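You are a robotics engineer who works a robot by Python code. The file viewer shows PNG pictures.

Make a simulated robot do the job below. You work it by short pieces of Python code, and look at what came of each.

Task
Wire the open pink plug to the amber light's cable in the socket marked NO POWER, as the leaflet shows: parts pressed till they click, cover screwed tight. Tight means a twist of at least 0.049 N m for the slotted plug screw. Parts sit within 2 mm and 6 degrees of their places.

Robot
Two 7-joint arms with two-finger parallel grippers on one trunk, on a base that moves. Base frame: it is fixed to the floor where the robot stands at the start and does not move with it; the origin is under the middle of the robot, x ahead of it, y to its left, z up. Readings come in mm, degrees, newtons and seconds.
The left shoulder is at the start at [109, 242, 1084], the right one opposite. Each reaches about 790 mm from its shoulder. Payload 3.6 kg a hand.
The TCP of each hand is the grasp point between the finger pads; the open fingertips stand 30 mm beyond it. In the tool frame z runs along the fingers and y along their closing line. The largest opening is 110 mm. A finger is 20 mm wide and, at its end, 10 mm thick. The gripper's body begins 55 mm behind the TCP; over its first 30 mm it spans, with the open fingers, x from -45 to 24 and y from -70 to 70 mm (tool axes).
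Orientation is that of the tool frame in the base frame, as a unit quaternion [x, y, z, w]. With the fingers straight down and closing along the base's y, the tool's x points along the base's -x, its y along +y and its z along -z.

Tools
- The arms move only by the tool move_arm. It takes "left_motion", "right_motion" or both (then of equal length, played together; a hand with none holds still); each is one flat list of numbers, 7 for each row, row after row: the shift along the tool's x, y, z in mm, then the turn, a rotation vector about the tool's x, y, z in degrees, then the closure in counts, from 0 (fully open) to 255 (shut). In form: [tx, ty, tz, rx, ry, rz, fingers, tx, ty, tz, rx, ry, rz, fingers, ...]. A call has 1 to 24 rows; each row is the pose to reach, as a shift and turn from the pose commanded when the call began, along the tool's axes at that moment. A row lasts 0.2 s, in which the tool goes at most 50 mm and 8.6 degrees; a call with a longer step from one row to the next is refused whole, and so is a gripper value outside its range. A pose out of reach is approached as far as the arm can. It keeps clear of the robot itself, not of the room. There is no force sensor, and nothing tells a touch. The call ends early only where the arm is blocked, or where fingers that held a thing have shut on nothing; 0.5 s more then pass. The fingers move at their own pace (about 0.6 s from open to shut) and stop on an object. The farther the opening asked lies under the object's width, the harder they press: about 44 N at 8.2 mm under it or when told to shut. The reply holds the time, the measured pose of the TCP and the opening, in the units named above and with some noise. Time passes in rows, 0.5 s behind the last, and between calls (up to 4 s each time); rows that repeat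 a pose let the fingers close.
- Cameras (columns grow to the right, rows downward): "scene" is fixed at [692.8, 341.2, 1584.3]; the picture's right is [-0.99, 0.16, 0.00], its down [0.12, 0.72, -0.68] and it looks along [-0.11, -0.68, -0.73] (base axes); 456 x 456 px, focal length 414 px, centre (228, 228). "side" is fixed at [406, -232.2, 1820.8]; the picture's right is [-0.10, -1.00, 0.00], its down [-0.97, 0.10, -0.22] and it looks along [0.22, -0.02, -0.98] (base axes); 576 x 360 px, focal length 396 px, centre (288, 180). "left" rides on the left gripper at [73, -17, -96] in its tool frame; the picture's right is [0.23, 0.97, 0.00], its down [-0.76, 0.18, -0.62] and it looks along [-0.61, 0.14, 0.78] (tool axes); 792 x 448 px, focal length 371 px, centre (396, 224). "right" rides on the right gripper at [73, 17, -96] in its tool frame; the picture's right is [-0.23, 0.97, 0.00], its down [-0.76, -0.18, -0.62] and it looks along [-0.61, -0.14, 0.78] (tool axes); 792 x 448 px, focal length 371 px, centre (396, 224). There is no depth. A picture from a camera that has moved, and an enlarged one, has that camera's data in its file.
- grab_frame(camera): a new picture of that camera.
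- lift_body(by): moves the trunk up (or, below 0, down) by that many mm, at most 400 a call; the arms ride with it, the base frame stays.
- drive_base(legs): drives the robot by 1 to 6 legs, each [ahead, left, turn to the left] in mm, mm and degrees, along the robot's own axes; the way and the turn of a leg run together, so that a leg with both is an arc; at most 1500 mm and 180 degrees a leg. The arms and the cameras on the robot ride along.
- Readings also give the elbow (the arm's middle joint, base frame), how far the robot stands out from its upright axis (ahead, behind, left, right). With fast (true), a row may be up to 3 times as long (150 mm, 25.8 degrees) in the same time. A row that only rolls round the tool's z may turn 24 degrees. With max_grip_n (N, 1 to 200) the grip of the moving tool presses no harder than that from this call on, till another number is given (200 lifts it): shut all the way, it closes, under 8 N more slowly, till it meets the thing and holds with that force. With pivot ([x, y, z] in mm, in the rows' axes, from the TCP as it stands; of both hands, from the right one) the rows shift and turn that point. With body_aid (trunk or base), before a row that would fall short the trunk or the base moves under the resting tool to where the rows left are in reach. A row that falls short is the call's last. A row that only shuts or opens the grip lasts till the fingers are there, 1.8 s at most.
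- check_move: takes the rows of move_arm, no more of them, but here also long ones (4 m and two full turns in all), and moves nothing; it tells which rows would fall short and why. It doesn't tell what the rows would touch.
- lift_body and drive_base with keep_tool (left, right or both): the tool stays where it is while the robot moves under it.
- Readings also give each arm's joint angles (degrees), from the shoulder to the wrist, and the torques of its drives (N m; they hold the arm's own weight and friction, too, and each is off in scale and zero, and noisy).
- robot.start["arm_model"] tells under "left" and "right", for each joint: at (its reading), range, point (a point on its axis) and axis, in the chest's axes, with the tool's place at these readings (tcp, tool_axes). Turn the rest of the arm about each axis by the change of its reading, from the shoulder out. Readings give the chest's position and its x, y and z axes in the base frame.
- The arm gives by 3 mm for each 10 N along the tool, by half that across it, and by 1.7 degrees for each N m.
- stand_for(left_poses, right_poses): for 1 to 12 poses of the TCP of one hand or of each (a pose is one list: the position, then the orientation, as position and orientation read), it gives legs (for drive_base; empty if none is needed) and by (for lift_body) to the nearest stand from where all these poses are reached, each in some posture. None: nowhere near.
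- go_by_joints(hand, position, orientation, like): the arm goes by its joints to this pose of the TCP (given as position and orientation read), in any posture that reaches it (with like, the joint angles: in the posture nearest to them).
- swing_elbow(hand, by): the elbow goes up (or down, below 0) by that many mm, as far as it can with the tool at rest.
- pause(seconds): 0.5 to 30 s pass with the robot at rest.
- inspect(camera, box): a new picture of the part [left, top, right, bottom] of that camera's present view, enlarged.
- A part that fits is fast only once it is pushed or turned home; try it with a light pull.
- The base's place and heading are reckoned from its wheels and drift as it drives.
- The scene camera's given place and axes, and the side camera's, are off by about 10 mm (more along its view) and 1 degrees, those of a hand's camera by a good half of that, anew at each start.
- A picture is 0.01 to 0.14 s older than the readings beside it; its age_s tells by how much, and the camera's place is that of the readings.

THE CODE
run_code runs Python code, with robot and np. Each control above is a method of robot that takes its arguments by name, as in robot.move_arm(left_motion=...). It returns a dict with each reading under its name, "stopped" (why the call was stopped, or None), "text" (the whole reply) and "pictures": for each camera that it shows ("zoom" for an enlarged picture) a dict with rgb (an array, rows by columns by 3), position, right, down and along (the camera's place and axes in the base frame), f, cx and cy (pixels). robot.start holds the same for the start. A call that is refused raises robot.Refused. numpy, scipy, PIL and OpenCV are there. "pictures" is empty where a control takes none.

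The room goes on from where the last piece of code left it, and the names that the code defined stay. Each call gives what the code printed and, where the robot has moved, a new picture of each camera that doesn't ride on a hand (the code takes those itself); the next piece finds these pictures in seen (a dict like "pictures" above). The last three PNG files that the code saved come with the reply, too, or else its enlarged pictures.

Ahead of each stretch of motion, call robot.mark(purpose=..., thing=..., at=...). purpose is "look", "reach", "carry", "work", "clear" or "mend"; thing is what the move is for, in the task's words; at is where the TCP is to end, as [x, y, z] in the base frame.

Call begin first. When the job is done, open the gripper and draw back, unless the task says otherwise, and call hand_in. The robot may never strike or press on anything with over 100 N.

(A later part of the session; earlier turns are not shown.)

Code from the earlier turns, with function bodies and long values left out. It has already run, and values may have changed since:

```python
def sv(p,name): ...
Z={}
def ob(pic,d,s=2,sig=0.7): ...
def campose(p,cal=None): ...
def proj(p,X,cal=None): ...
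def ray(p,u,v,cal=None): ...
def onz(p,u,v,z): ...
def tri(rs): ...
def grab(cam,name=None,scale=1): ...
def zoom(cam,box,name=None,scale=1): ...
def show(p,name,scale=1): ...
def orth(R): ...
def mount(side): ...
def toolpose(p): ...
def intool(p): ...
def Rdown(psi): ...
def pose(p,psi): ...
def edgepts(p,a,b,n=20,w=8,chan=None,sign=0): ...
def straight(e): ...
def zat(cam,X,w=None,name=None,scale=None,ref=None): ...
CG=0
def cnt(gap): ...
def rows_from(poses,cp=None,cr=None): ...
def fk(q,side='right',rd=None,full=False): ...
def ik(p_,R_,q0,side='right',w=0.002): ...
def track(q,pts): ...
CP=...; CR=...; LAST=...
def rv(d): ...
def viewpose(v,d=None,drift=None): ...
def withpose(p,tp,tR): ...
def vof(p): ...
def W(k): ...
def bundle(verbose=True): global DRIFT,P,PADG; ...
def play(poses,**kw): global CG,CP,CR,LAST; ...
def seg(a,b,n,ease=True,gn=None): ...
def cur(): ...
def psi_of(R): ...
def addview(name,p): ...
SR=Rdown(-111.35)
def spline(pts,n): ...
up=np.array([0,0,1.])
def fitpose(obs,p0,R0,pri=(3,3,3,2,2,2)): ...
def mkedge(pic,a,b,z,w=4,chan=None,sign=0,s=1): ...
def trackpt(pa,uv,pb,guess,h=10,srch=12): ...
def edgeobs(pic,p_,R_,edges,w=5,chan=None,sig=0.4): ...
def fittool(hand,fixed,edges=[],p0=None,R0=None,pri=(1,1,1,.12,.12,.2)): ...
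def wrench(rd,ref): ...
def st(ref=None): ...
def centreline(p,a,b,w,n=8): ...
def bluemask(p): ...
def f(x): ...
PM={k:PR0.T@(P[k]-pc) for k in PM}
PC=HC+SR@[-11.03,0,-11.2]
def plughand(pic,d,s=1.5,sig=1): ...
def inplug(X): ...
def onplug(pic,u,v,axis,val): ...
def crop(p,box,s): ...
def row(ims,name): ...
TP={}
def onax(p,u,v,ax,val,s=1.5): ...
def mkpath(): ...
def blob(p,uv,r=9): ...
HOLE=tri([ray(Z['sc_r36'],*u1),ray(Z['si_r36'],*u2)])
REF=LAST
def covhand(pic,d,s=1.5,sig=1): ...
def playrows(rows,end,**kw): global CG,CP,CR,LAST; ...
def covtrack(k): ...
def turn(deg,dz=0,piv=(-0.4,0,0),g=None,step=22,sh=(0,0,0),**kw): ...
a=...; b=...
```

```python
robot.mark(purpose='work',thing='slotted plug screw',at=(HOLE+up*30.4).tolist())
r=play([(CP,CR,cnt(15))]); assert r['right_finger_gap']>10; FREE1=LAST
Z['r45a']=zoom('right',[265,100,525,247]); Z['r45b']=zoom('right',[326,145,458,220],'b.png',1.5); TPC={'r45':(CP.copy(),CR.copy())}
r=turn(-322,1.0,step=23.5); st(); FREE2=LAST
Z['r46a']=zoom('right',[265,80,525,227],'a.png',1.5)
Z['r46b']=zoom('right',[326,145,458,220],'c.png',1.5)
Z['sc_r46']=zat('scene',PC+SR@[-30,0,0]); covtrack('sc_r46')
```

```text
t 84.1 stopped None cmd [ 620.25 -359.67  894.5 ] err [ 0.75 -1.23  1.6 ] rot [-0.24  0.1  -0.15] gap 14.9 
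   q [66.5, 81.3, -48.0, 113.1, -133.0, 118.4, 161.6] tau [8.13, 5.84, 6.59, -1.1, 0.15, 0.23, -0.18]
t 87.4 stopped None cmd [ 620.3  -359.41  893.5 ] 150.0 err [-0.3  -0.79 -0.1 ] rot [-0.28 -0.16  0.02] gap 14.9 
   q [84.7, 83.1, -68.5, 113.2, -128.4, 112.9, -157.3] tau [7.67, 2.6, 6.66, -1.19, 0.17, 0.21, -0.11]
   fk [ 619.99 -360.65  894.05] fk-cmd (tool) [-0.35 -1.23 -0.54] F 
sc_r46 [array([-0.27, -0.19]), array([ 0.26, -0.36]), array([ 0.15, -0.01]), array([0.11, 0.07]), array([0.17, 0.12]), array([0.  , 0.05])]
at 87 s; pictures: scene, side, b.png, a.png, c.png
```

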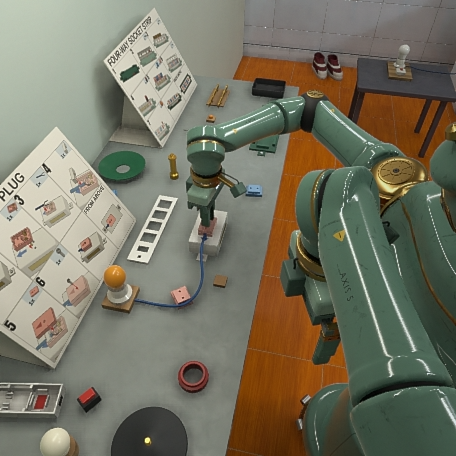

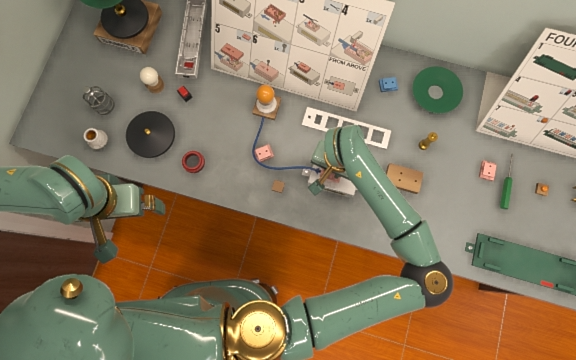

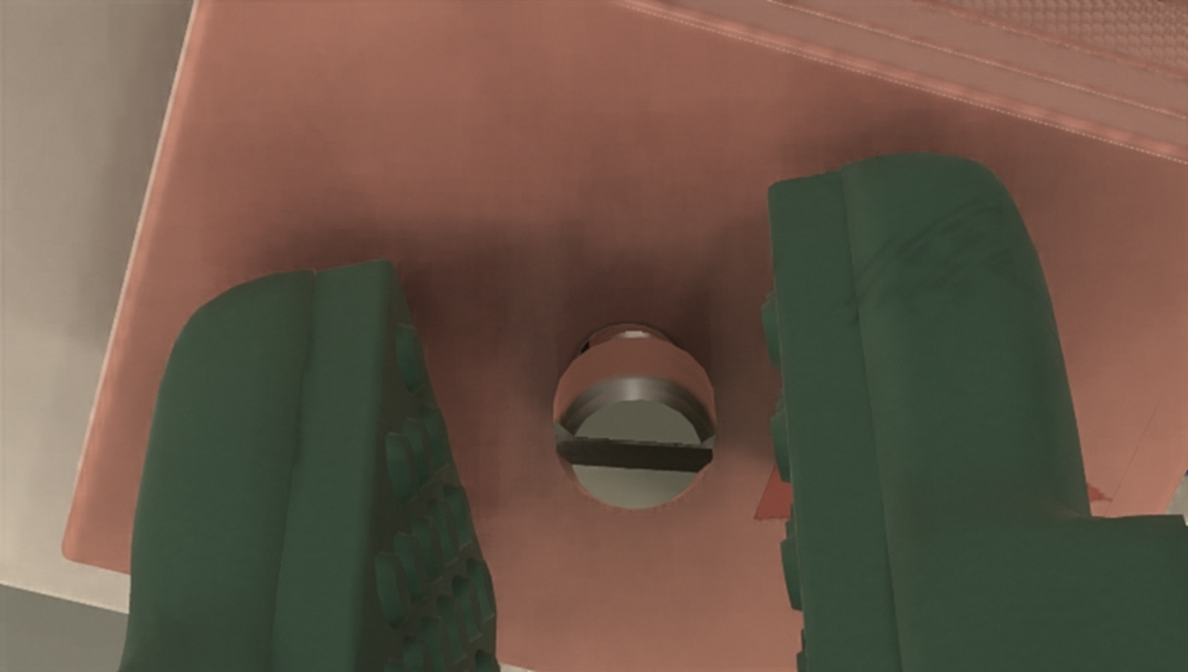

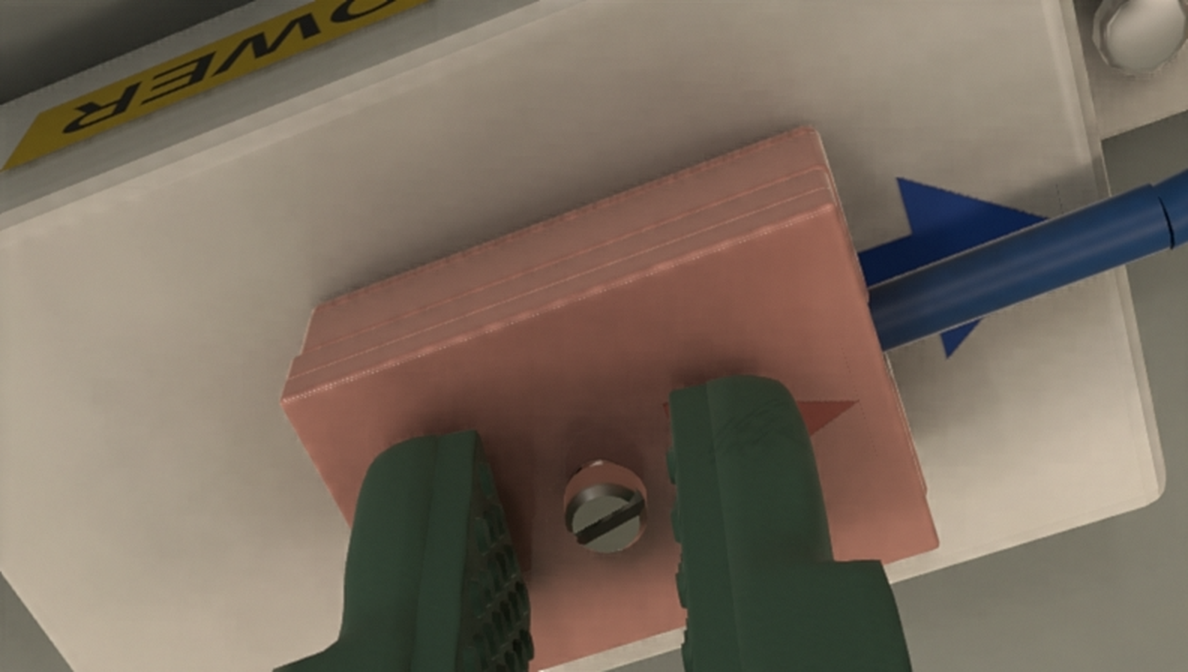

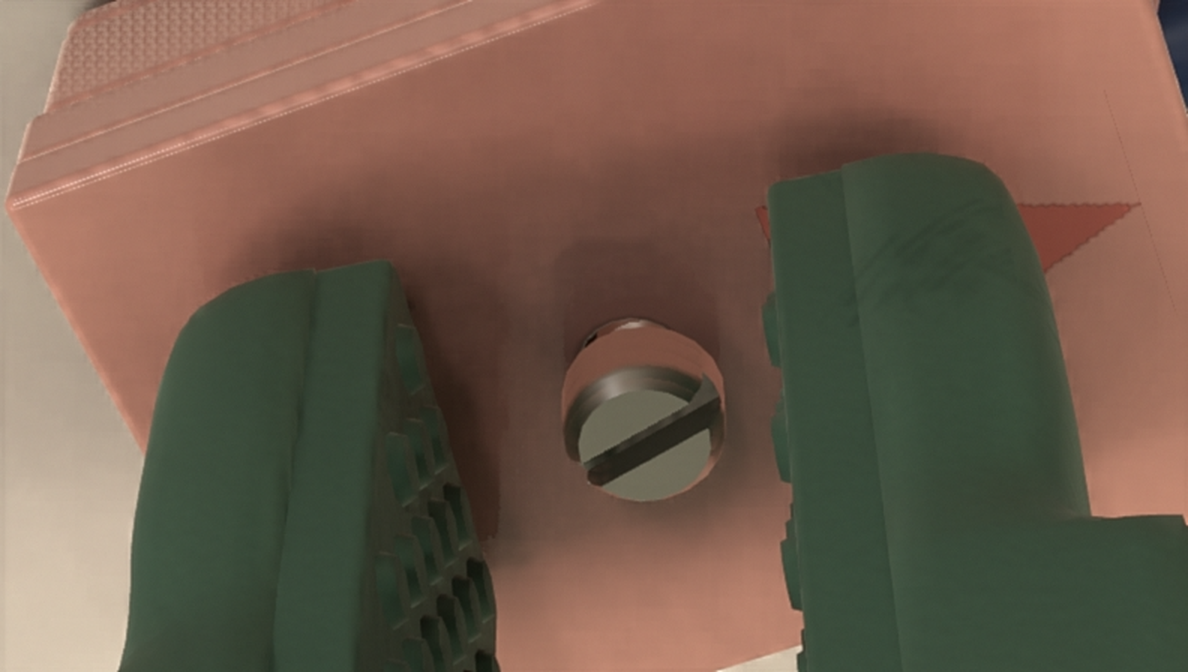

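```python
print(onax(intool(Z['r46b']),644,445,2,27.5))
g=CP+CR@[0,0.75,0.5]
r=play([(g,CR,cnt(15)),(g,CR,255)]); st(FREE2)
Z['r47b']=zoom('right',[326,145,458,220],'b.png',1.5); Z['r47a']=zoom('right',[265,80,525,227])
r=turn(324,0.65,step=23.5); st(FREE1)
Z['r48a']=zoom('right',[265,100,525,247],'a.png',1.5)
Z['r48b']=zoom('right',[326,145,458,220],'c.png',1.5)
Z['sc_r48']=zat('scene',PC+SR@[-30,0,0]); covtrack('sc_r48')
```

```text
[-0.68  0.64 27.5 ]
t 88.5 stopped None cmd [ 620.67 -358.76  893.  ] err [0.13 0.46 0.7 ] rot [-0.14 -0.08  0.13] gap 6.3 
   q [84.7, 83.0, -68.5, 113.3, -128.5, 113.0, -156.9] tau [7.52, 2.69, 6.1, -0.72, 0.3, 0.29, -0.12]
   fk [ 619.91 -359.71  894.02] fk-cmd (tool) [ 0.19 -1.21 -1.02] F [0.6  0.2  1.02]
t 91.9 stopped None cmd [ 620.62 -359.01  892.35] -174.0 err [-1.52 -1.29  1.85] rot [-0.23 -0.01  0.27] gap 6.3 
   q [66.3, 81.3, -48.5, 113.1, -132.8, 117.5, 164.5] tau [7.91, 6.5, 7.33, -0.94, 0.14, -0.13, -0.16]
   fk [ 620.44 -360.06  893.81] fk-cmd (tool) [ 0.29 -1.03 -1.46] F [-1.82  0.54 -0.64]
sc_r48 [array([-0.28, -0.14]), array([-0.25,  0.29]), array([-0.26,  0.12]), array([-0.07,  0.14]), array([0.01, 0.12]), array([ 0.03, -0.03])]
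at 92 s; pictures: scene, side, b.png, a.png, c.png
```

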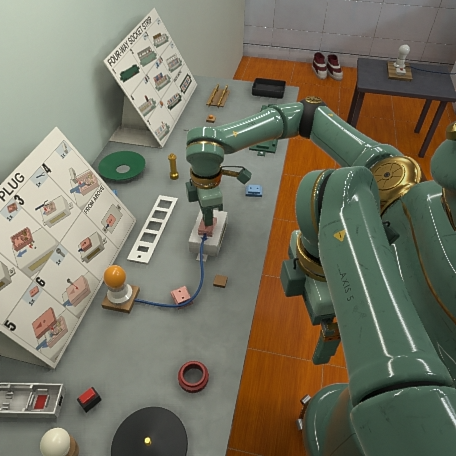

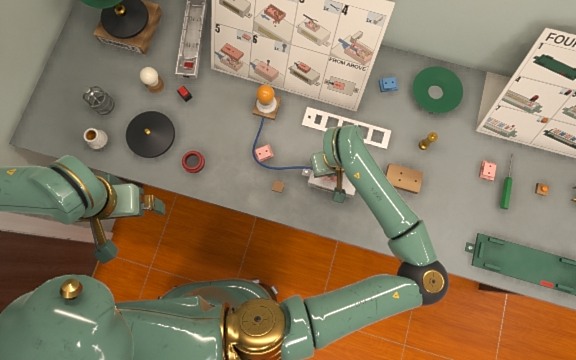

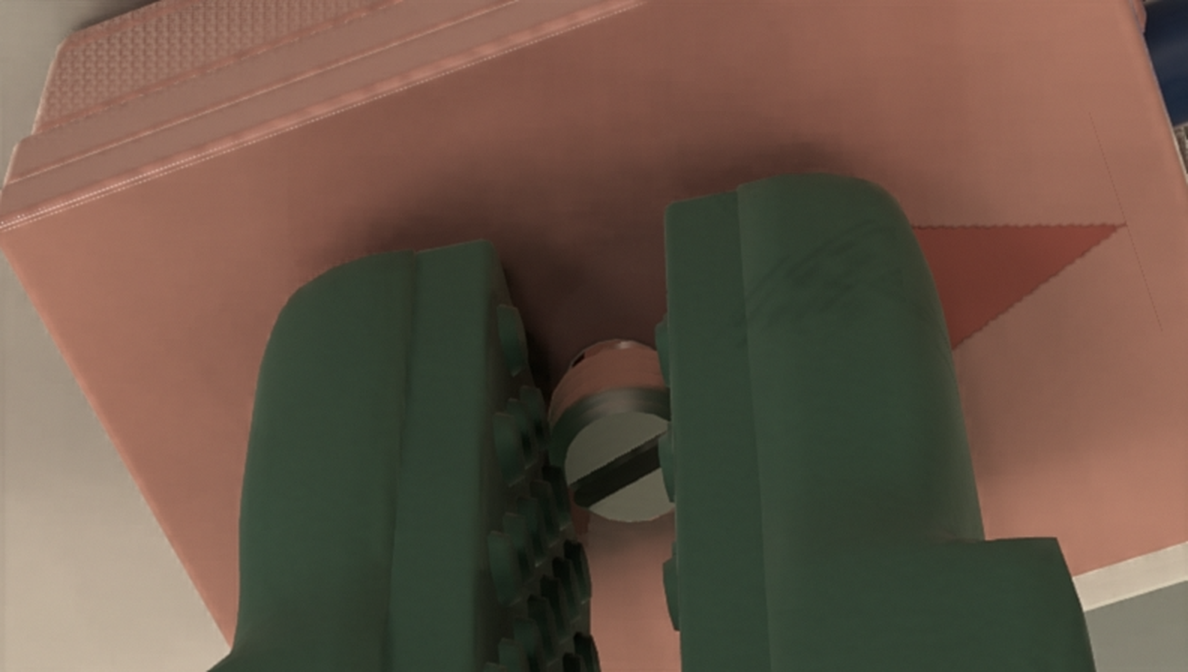

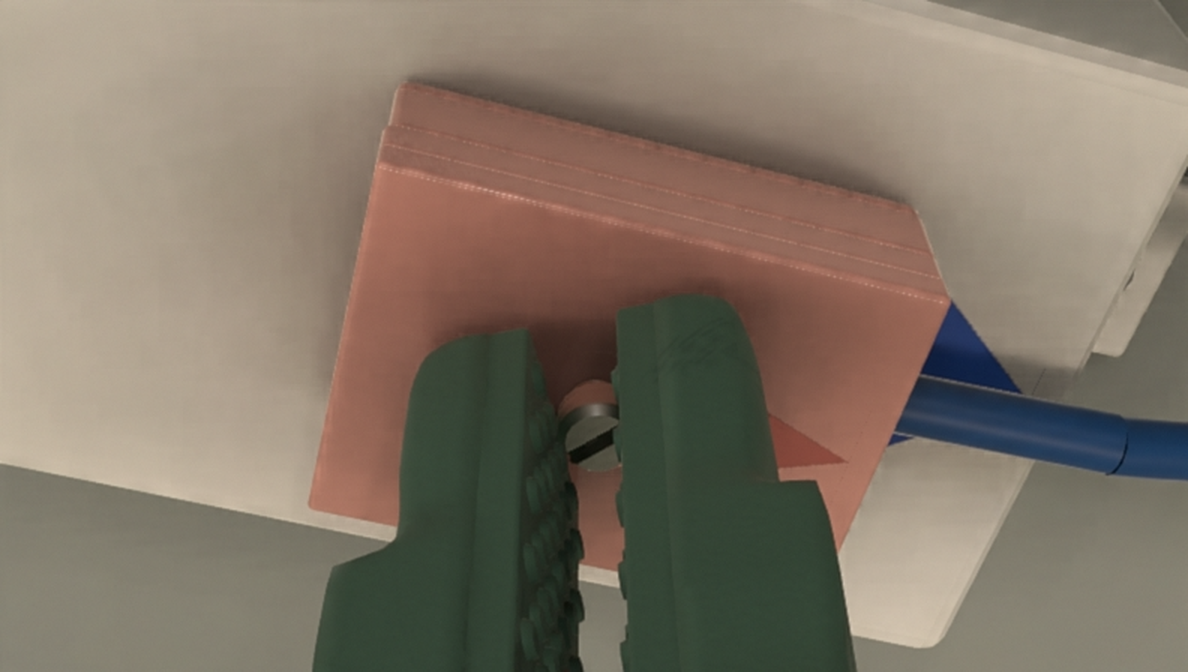

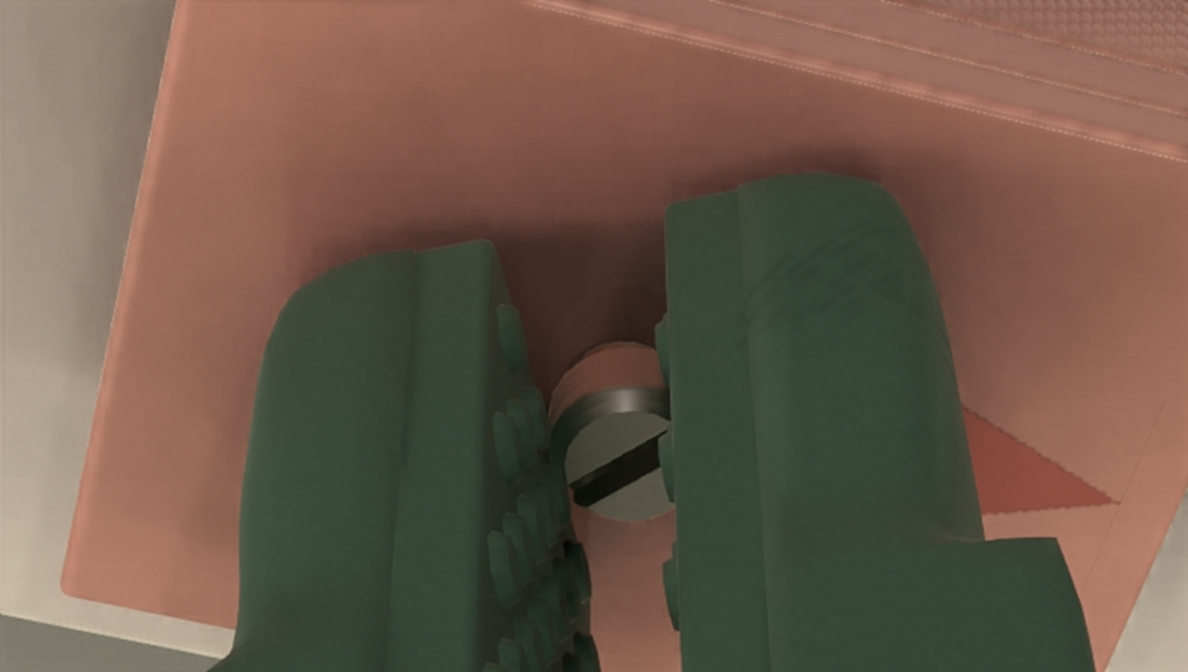

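```python
a,b=TP['r48']=fittool(covhand(Z['r48a'],dict(c2=(375,162),c3=(951,300),c1=(309,508),ct=(849,462))),[],pri=(3,3,3,.1,.1,.3))
h=b.T@(HOLE-a); ax=b.T@(PC+SR@PM['boss']-a); print('hole in tool',h,'axis',ax,'head',onax(intool(Z['r48b']),629,466,0,ax[0]))
r=play([(CP,CR,cnt(15))]); assert r['right_finger_gap']>10; FREE1=LAST
r=turn(-324,-0.2,step=23.5); st(); FREE2=LAST
Z['r49a']=zoom('right',[265,80,525,227],'a.png',1.5)
Z['r49b']=zoom('right',[326,145,458,220],'c.png',1.5)
Z['sc_r49']=zat('scene',PC+SR@[-30,0,0]); covtrack('sc_r49')
```

```text
tool d (vs fk) [ 0.66  0.54  1.11  0.03 -0.01  0.2 ] res [ 2.6 -0.2  0.3 -0.2 -0.7  1.3 -1.4 -0.3]
hole in tool [-0.34 -0.23 31.68] axis [-1.   -0.28 39.69] head [-1.   -0.12 26.54]
t 92.4 stopped None cmd [ 620.62 -359.01  892.35] err [ 0.08 -1.09  1.45] rot [-0.23 -0.01  0.27] gap 15.2 
   q [66.5, 81.2, -48.5, 112.9, -132.9, 117.6, 164.3] tau [7.56, 6.07, 6.91, -0.73, 0.26, 0.06, -0.14]
t 95.6 stopped None cmd [ 620.67 -358.76  892.55] 150.0 err [0.23 0.26 0.45] rot [-0.25 -0.05 -0.2 ] gap 15.2 
   q [81.0, 82.6, -64.7, 113.2, -129.2, 113.6, -157.5] tau [7.96, 3.14, 6.73, -1.25, 0.13, 0.21, -0.09]
   fk [ 621.09 -359.27  894.7 ] fk-cmd (tool) [-0.62 -0.23 -2.15] F 
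sc_r49 [array([-0.58, -0.29]), array([ 0.01, -0.25]), array([-0.18, -0.06]), array([ 0.12, -0.03]), array([ 0.02, -0.  ]), array([0.  , 0.04])]
at 96 s; pictures: scene, side, a.png, c.png
```

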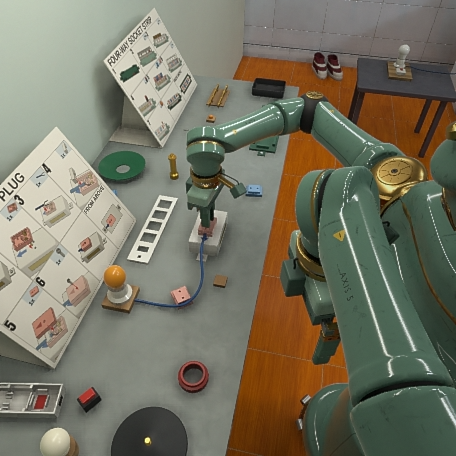

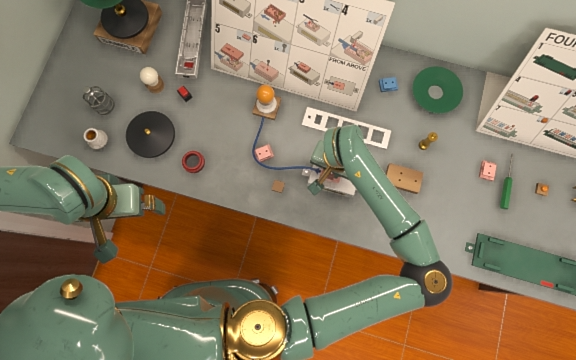

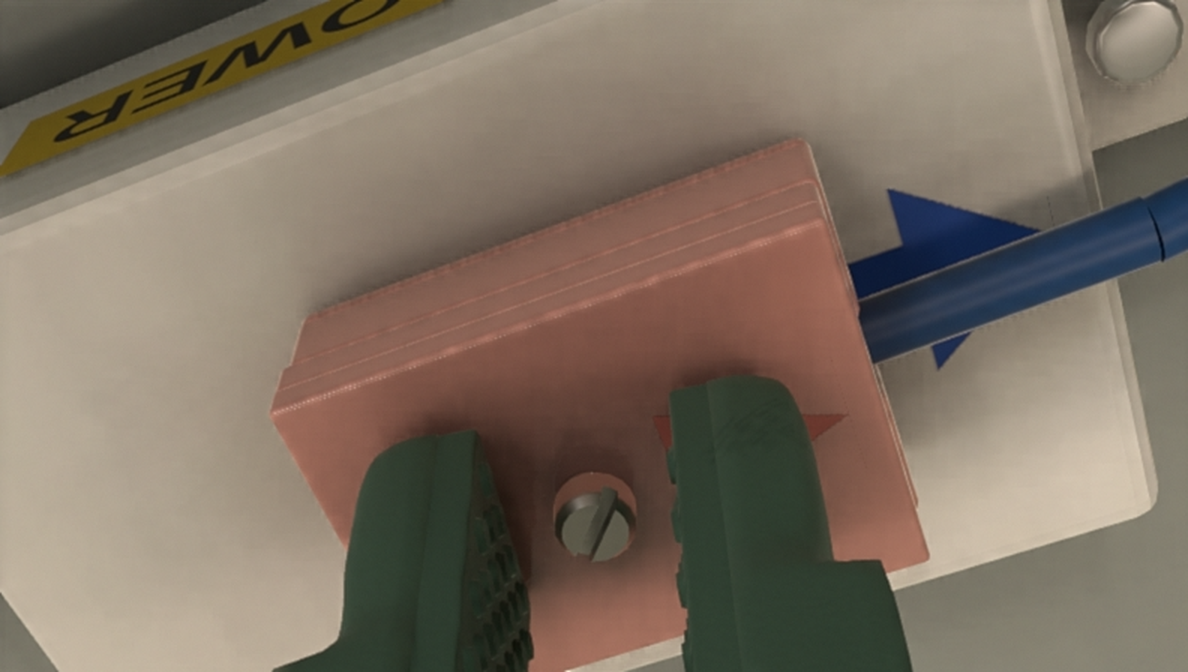

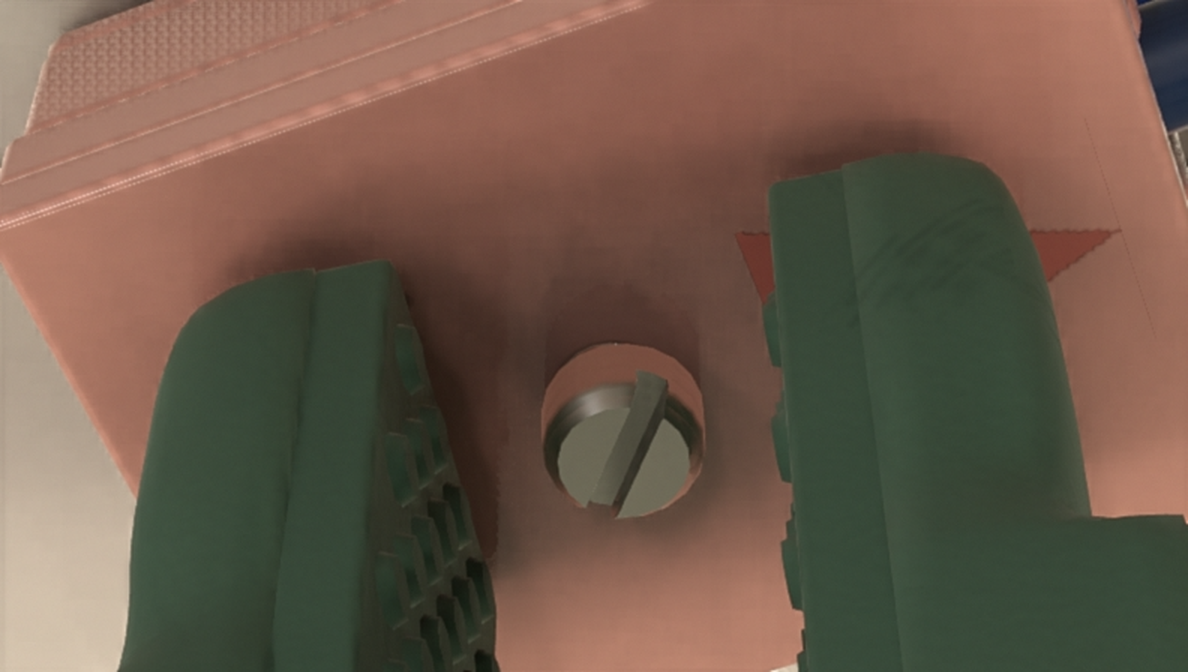

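```python
r=play([(CP,CR,255)],max_grip_n=11); st(FREE2)
Z['r50b']=zoom('right',[326,145,458,220])
r=turn(324,0.65,piv=(-0.6,0,0),step=23.5); st(FREE1)
Z['r51a']=zoom('right',[265,100,525,247],'a.png',1.5)
Z['r51b']=zoom('right',[326,145,458,220])
row([crop(Z[k],(345,205,465,365),4) for k in('r50b','r51b')],'b.png')
Z['sc_r51']=zat('scene',PC+SR@[-30,0,0]); covtrack('sc_r51')
```

```text
t 96.6 stopped None cmd [ 620.67 -358.76  892.55] err [-0.77  0.46  0.35] rot [-0.11  0.03 -0.2 ] gap 6.3 
   q [80.9, 82.5, -64.7, 113.1, -129.3, 113.7, -157.6] tau [8.44, 4.27, 7.47, -1.14, -0.02, -0.2, -0.14]
   fk [ 621.11 -359.43  893.97] fk-cmd (tool) [-0.71 -0.36 -1.42] F [-1.58  0.97 -1.18]
t 99.9 stopped None cmd [ 620.6  -359.13  891.9 ] -174.0 err [-0.5  -0.67 -0.8 ] rot [ 0.36 -0.21  0.38] gap 6.3 
   q [65.2, 81.2, -47.3, 113.5, -133.4, 117.5, 165.0] tau [6.8, 5.88, 6.27, 0.0, 0.75, 0.26, -0.12]
   fk [ 620.97 -359.62  893.71] fk-cmd (tool) [-0.32 -0.53 -1.8 ] F [0.69 2.05 1.3 ]
sc_r51 [array([-0.76, -0.16]), array([-0.33,  1.1 ]), array([-0.66,  0.58]), array([-0.1 ,  0.28]), array([-0.24,  0.72]), array([ 0.02, -0.03])]
at 100 s; pictures: scene, side, a.png, b.png
```

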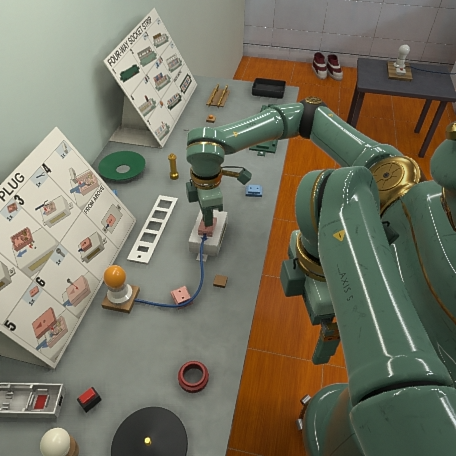

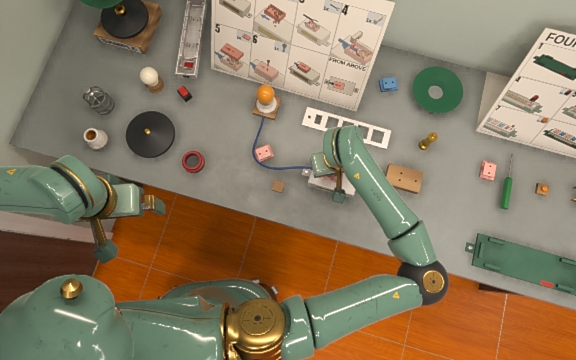

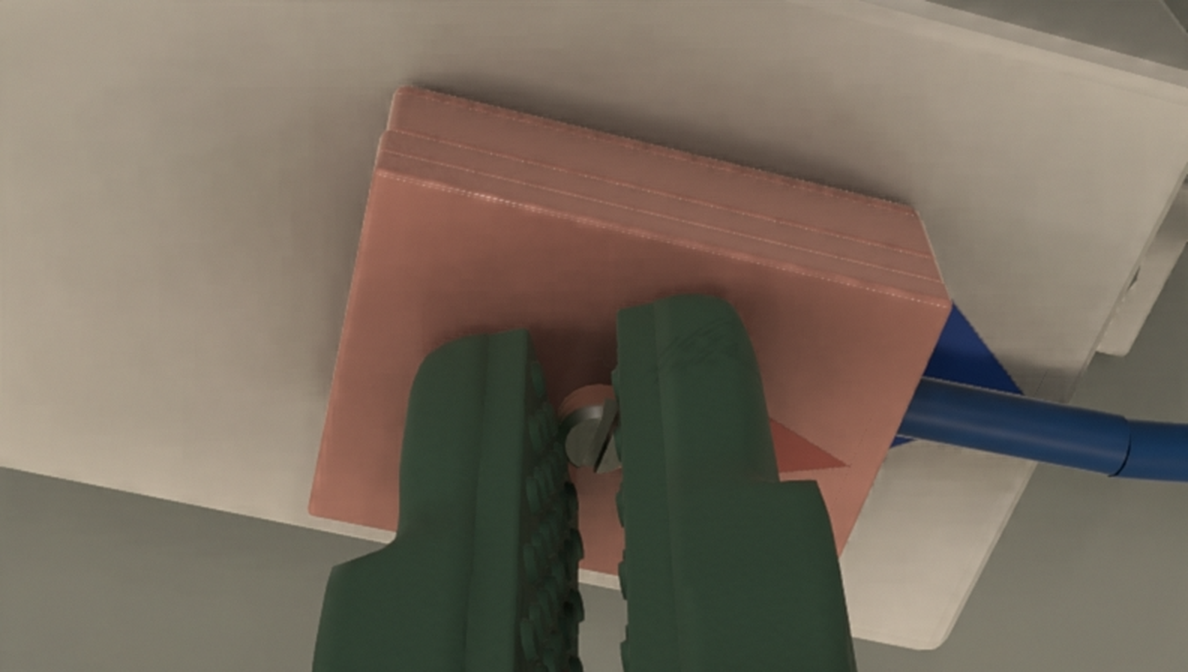

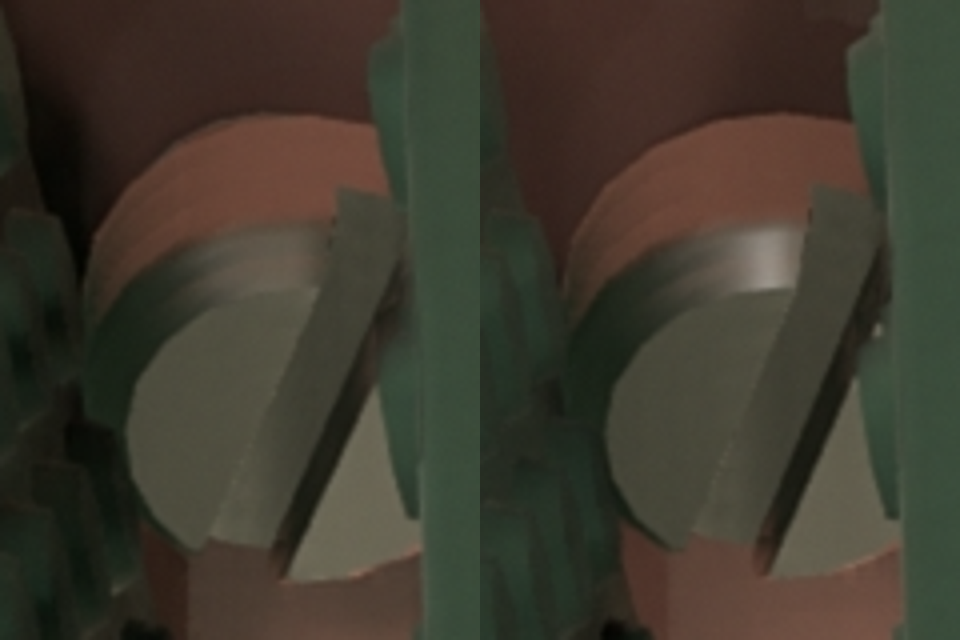

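```python
a,b=TP['r51']=fittool(covhand(Z['r51a'],dict(c2=(374,168),c3=(953,305),c1=(308,514),ct=(851,466))),[],pri=(3,3,3,.1,.1,.3))
h=b.T@(HOLE-a); ax=b.T@(PC+SR@PM['boss']-a); print('hole in tool',h,'axis',ax,'head',onax(intool(Z['r51b']),628,469.5,0,ax[0]))
r=play([(CP,CR,cnt(15))]); assert r['right_finger_gap']>10; FREE1=LAST
r=turn(-324,-0.2,piv=(-0.6,0,0),step=23.5); st(); FREE2=LAST
Z['r52a']=zoom('right',[265,80,525,227],'a.png',1.5)
Z['r52b']=zoom('right',[326,145,458,220],'c.png',1.5)
Z['sc_r52']=zat('scene',PC+SR@[-30,0,0]); covtrack('sc_r52')
```

```text
tool d (vs fk) [ 1.33  0.25  1.89  0.02 -0.01  0.3 ] res [ 1.9 -0.5  0.2 -0.5 -0.4  1.1 -1.6  0.2]
hole in tool [-0.33 -0.22 30.8 ] axis [-0.95 -0.25 38.81] head [-0.95 -0.16 26.22]
t 100.9 stopped None cmd [ 620.6  -359.13  891.9 ] err [0.   0.93 0.4 ] rot [0.1  0.23 0.04] gap 15.3 
   q [65.6, 80.8, -47.6, 113.1, -133.8, 118.5, 164.0] tau [8.1, 5.87, 6.72, -0.99, 0.19, 0.18, -0.15]
t 104.1 stopped None cmd [ 620.67 -358.76  892.1 ] 150.0 err [-1.67  0.06  0.7 ] rot [-0.14 -0.08 -0.2 ] gap 15.3 
   q [80.6, 82.8, -64.4, 113.5, -129.3, 113.5, -157.3] tau [8.07, 3.84, 6.82, -0.79, 0.11, 0.23, -0.13]
   fk [ 620.11 -359.52  894.31] fk-cmd (tool) [ 0.12 -0.94 -2.21] F 
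sc_r52 [array([-0.9 , -0.39]), array([-0.37,  0.43]), array([-0.67,  0.29]), array([-0.05,  0.09]), array([-0.15,  0.62]), array([0.01, 0.05])]
at 104 s; pictures: scene, side, a.png, c.png
```

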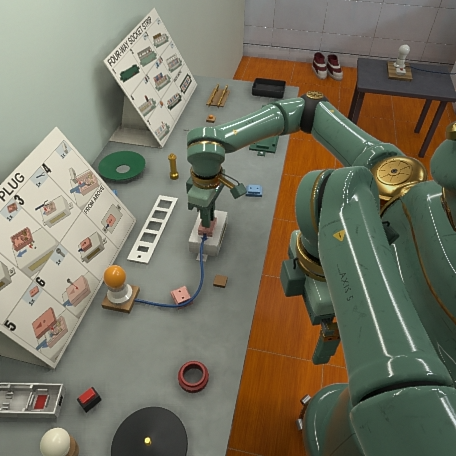

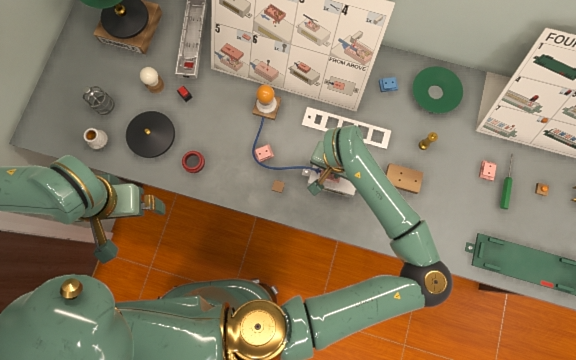

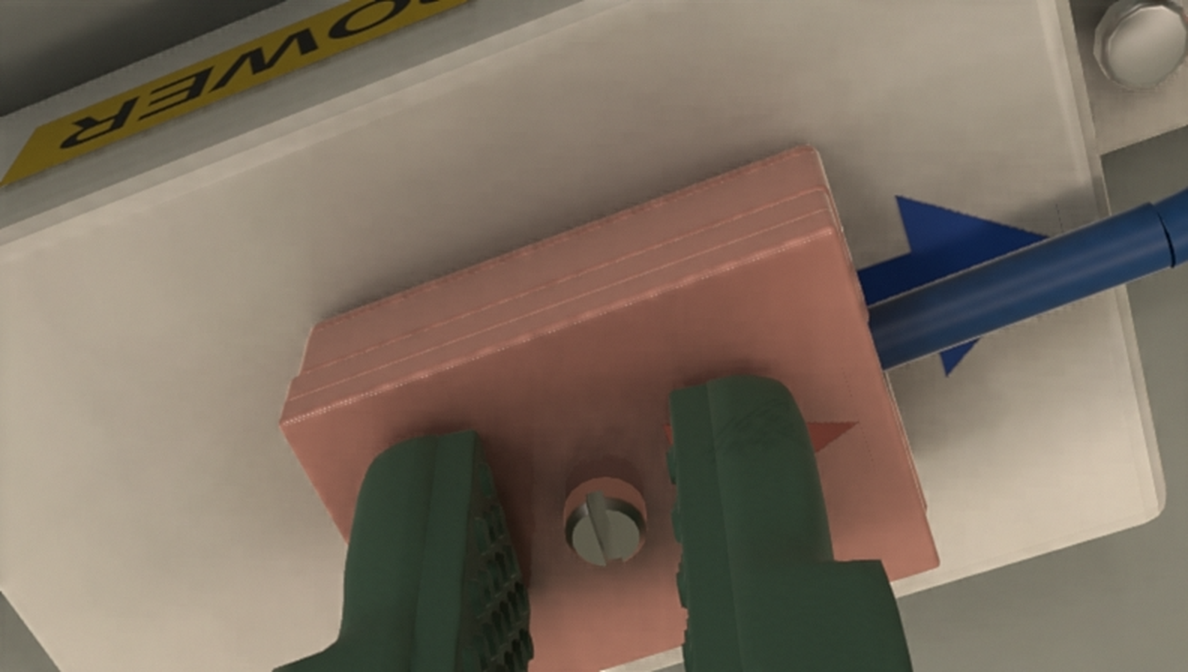

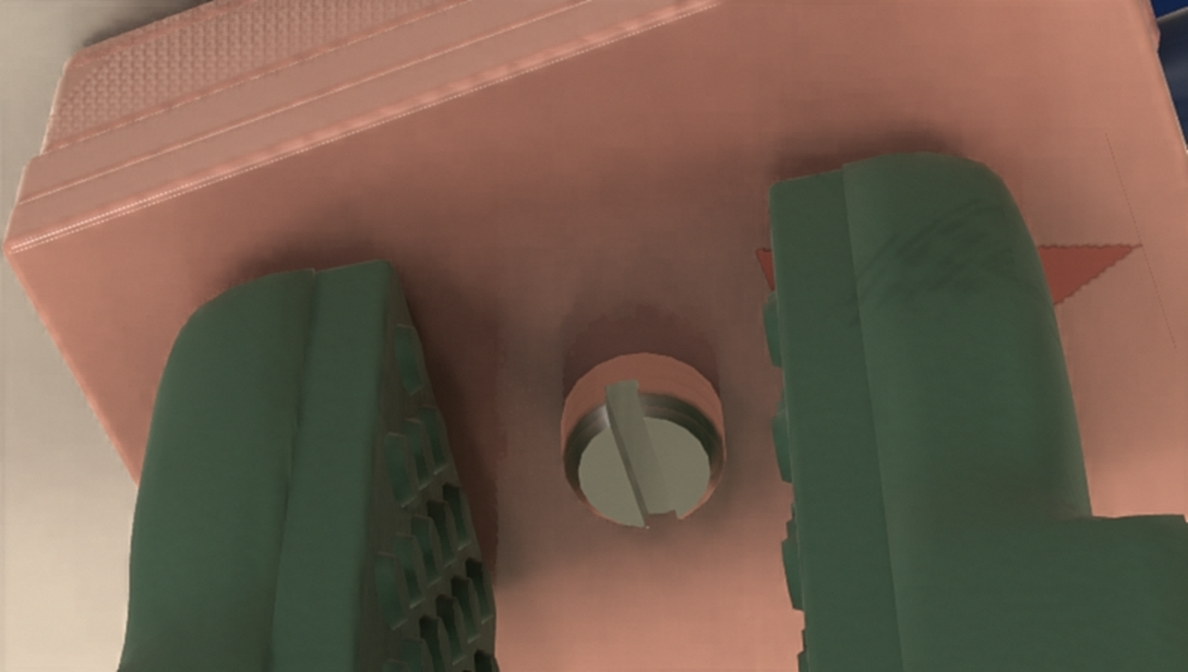

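```python
a,b=TP['r52']=fittool(covhand(Z['r52a'],dict(c2=(277,424),c3=(834,224),c4=(940,567),ct=(859,422))),[],pri=(3,3,3,.1,.1,.3))
h=b.T@(HOLE-a); print('hole in tool',h,'head',onax(intool(Z['r52b']),645,472,0,h[0]-0.35))
g=CP+CR@[-0.4,0.65,-0.3]
r=play([(g,CR,cnt(15)),(g,CR,255)]); st(FREE2)
Z['r53b']=zoom('right',[326,145,458,220])
r=turn(230,0.45,piv=(-0.6,0,0),step=23.5); st(FREE1)
Z['r54a']=zoom('right',[265,100,525,247],'a.png',1.5)
Z['r54b']=zoom('right',[326,145,458,220])
row([crop(Z[k],(345,205,465,365),4) for k in('r53b','r54b')],'b.png')
Z['sc_r54']=zat('scene',PC+SR@[-30,0,0]); covtrack('sc_r54'); crop(Z['sc_r54'],(180,110,320,250),6).save('c.png')
```

```text
tool d (vs fk) [ 0.99 -0.33  2.1  -0.03 -0.    0.17] res [-0.1 -1.7 -0.5  1.4  1.9  0.  -0.2 -0.1]
hole in tool [-1.03  0.08 31.19] head [-1.38  0.52 26.42]
t 105.0 stopped None cmd [ 621.35 -358.4   892.4 ] err [-1.65 -0.6   0.3 ] rot [ 0.11 -0.03  0.02] gap 6.2 
   q [80.7, 82.4, -64.5, 113.2, -129.7, 114.0, -157.3] tau [7.87, 2.11, 6.37, 0.04, 0.65, 0.24, -0.1]
   fk [ 620.92 -359.62  893.63] fk-cmd (tool) [-0.24 -1.26 -1.23] F [1.22 2.97 1.6 ]
t 107.5 stopped None cmd [ 621.97 -359.29  891.95] -80.0 err [-0.27 -1.91  0.45] rot [-0.16 -0.01  0.18] gap 6.2 
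   q [73.0, 81.7, -55.8, 112.8, -131.6, 116.2, 71.2] tau [8.51, 3.41, 7.49, -0.37, 0.3, 0.02, -0.09]
   fk [ 620.54 -358.71  893.1 ] fk-cmd (tool) [-0.82  1.3  -1.15] F [-1.61 -1.84 -0.62]
sc_r54 [array([-0.75, -0.04]), array([-0.52,  1.02]), array([-0.71,  0.75]), array([-0.22,  0.36]), array([-0.27,  0.7 ]), array([-0.04,  0.06])]
at 107 s; pictures: scene, side, a.png, b.png, c.png
```

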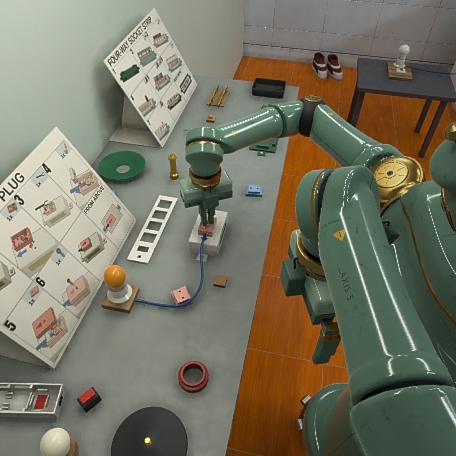

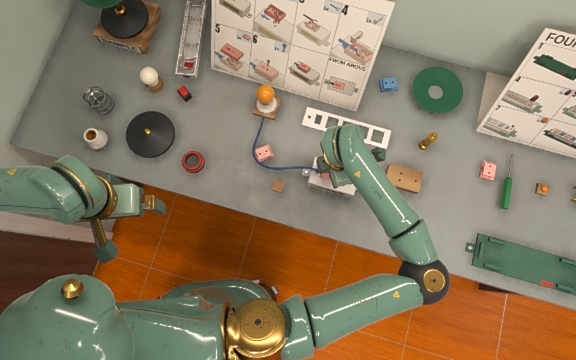

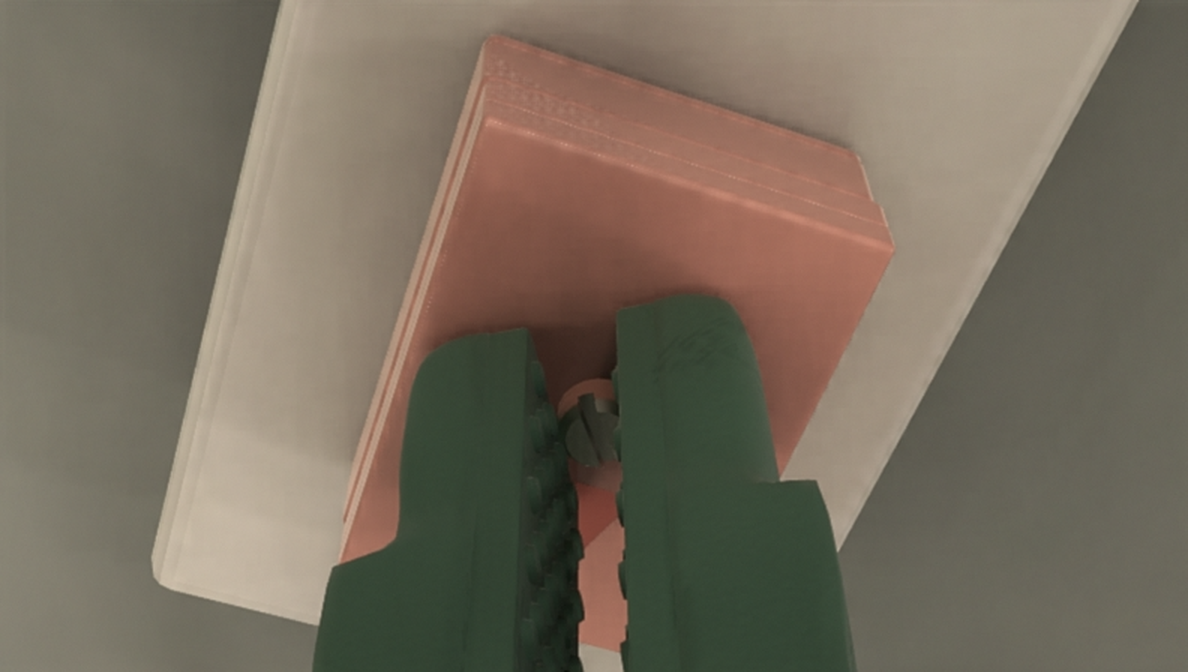

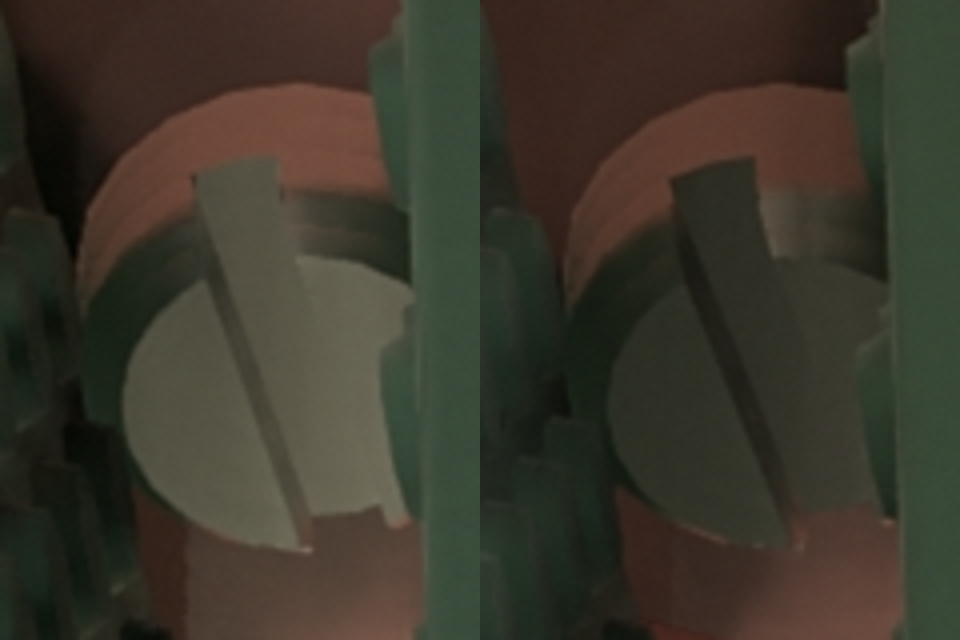

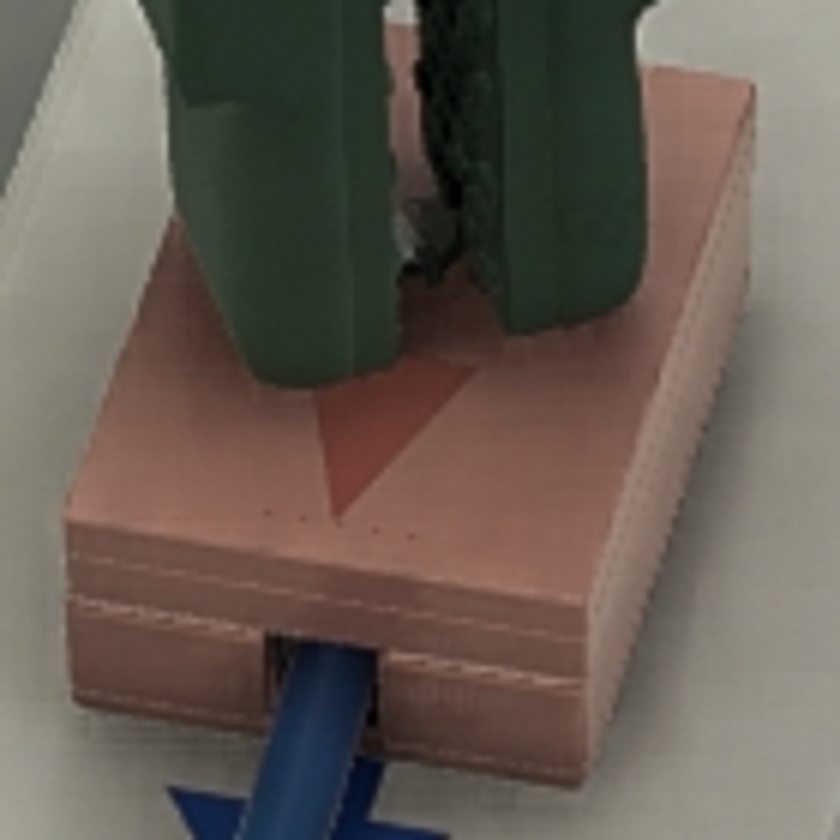

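```python
r=turn(95,0.15,piv=(-0.6,0,0),step=20,sh=(0.2,0.2,0)); st(FREE1)
Z['r55a']=zoom('right',[265,100,525,247],'a.png',1.5)
Z['r55b']=zoom('right',[326,145,458,220])
row([crop(Z[k],(345,205,465,365),4) for k in('r54b','r55b')],'b.png')
Z['sc_r55']=zat('scene',PC+SR@[-30,0,0]); covtrack('sc_r55')
```

```text
t 108.9 stopped None cmd [ 621.01 -358.87  891.8 ] -175.0 err [-0.61 -0.83  0.9 ] rot [0.22 0.12 0.19] gap 6.2 
   q [64.2, 80.8, -45.9, 113.3, -134.3, 118.9, 165.0] tau [7.38, 5.67, 7.01, 0.09, 0.77, 0.32, -0.12]
   fk [ 619.67 -357.94  893.  ] fk-cmd (tool) [ 1.25  1.04 -1.2 ] F [ 0.2   2.76 -0.55]
sc_r55 [array([-0.74, -0.03]), array([-0.45,  1.18]), array([-0.65,  0.57]), array([-0.08,  0.22]), array([-0.24,  0.72]), array([ 0.03, -0.04])]
at 109 s; pictures: scene, side, a.png, b.png
```

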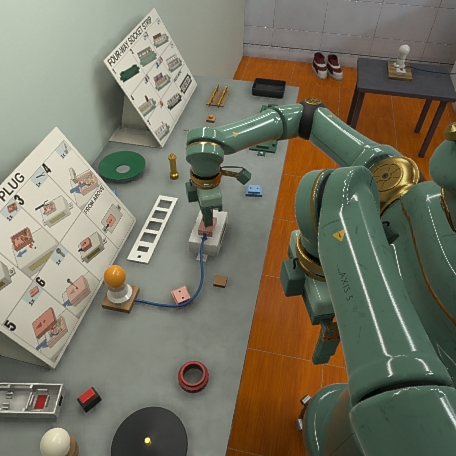

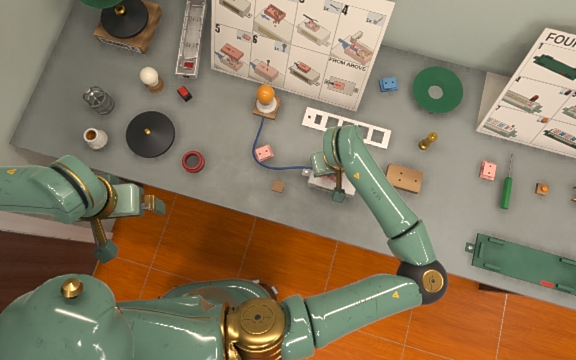

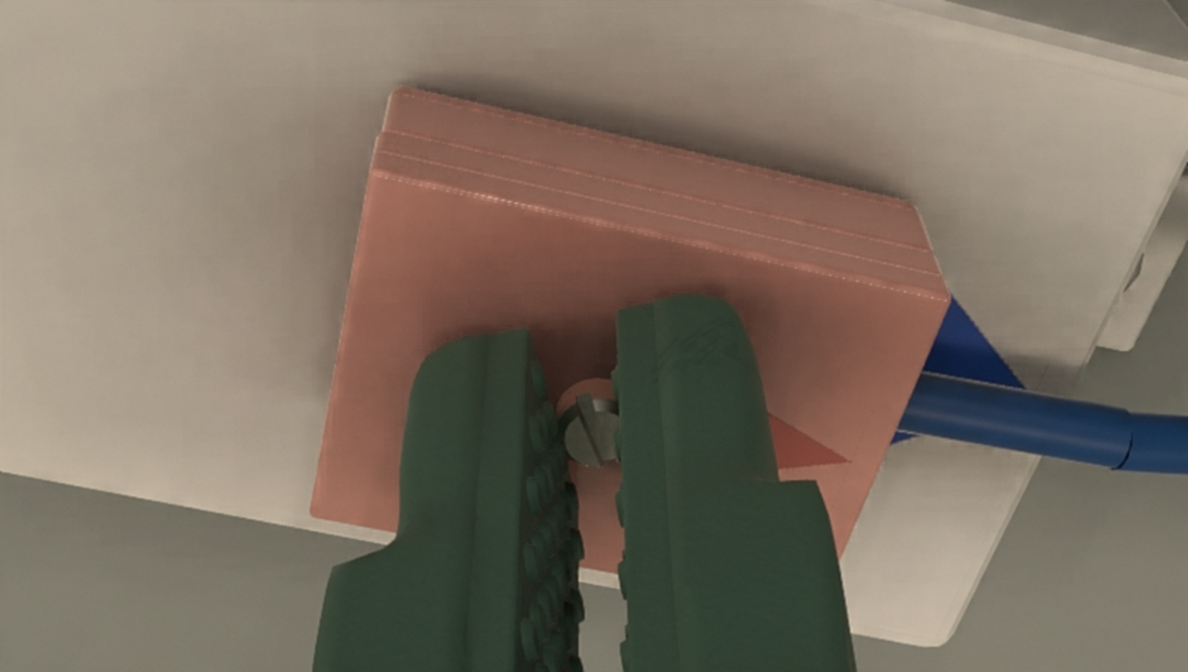

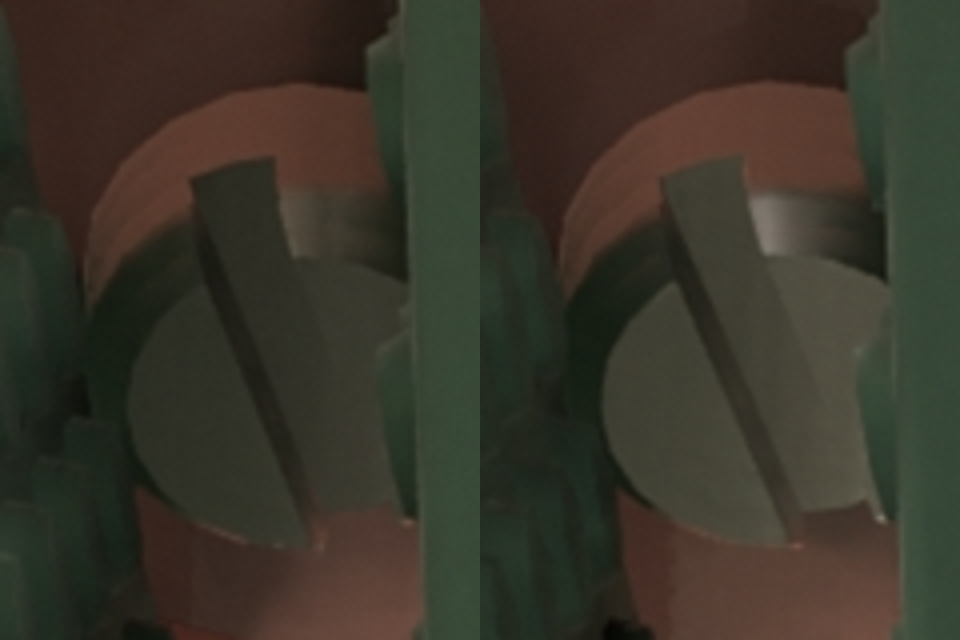

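```python
a,b=TP['r55']=fittool(covhand(Z['r55a'],dict(c2=(370,170),c3=(951,296),c1=(310,516),ct=(852,461))),[],pri=(3,3,3,.1,.1,.3))
h=b.T@(HOLE-a); print('hole in tool',h)
for k,c in [('r43',(623,461)),('r48',(629,466)),('r51',(628,469.5)),('r55',(627,458))]:
    a,b=TP[k]; h=b.T@(HOLE-a); print(k,[round(h[2]-onax(intool(Z[k+'b']),*c,0,h[0]-e)[2],2) for e in (0,.3,.6)])
a,b=TP['r54']=fittool(covhand(Z['r54a'],dict(c1=(485,115),c2=(896,249))),[(Z['sc_r54'],[-9.7,3.8,29.93],180+505/6,110+333/6,1),(Z['sc_r54'],[-9.7,-3.8,29.93],180+399/6,110+363/6,1)],p0=TP['r55'][0],R0=Rdown(-80),pri=(3,3,3,.1,.1,.5))
h=b.T@(HOLE-a); print('r54',h,h[2]-onax(intool(Z['r54b']),627,458,0,h[0])[2])
```

```text
tool d (vs fk) [-0.1  -1.51  1.11  0.01 -0.02  0.48] res [ 0.8 -1.1  0.2  0.1 -0.1  1.5 -1.4 -0.1]
hole in tool [-0.18 -0.23 30.89]
r43 [np.float64(6.87), np.float64(6.41), np.float64(5.96)]
r48 [np.float64(6.12), np.float64(5.67), np.float64(5.22)]
r51 [np.float64(5.52), np.float64(5.07), np.float64(4.62)]
r55 [np.float64(4.93), np.float64(4.47), np.float64(4.02)]
tool d (vs fk) [ 1.05 -0.55 -0.7   0.    0.    0.05] res [ 0.1  0.3  0.3 -0.3  1.1  0.3  0.7 -0.4]
r54 [-0.72  0.44 31.59] 4.805748596994476
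at 109 s; pictures: none, as the robot has not moved
```

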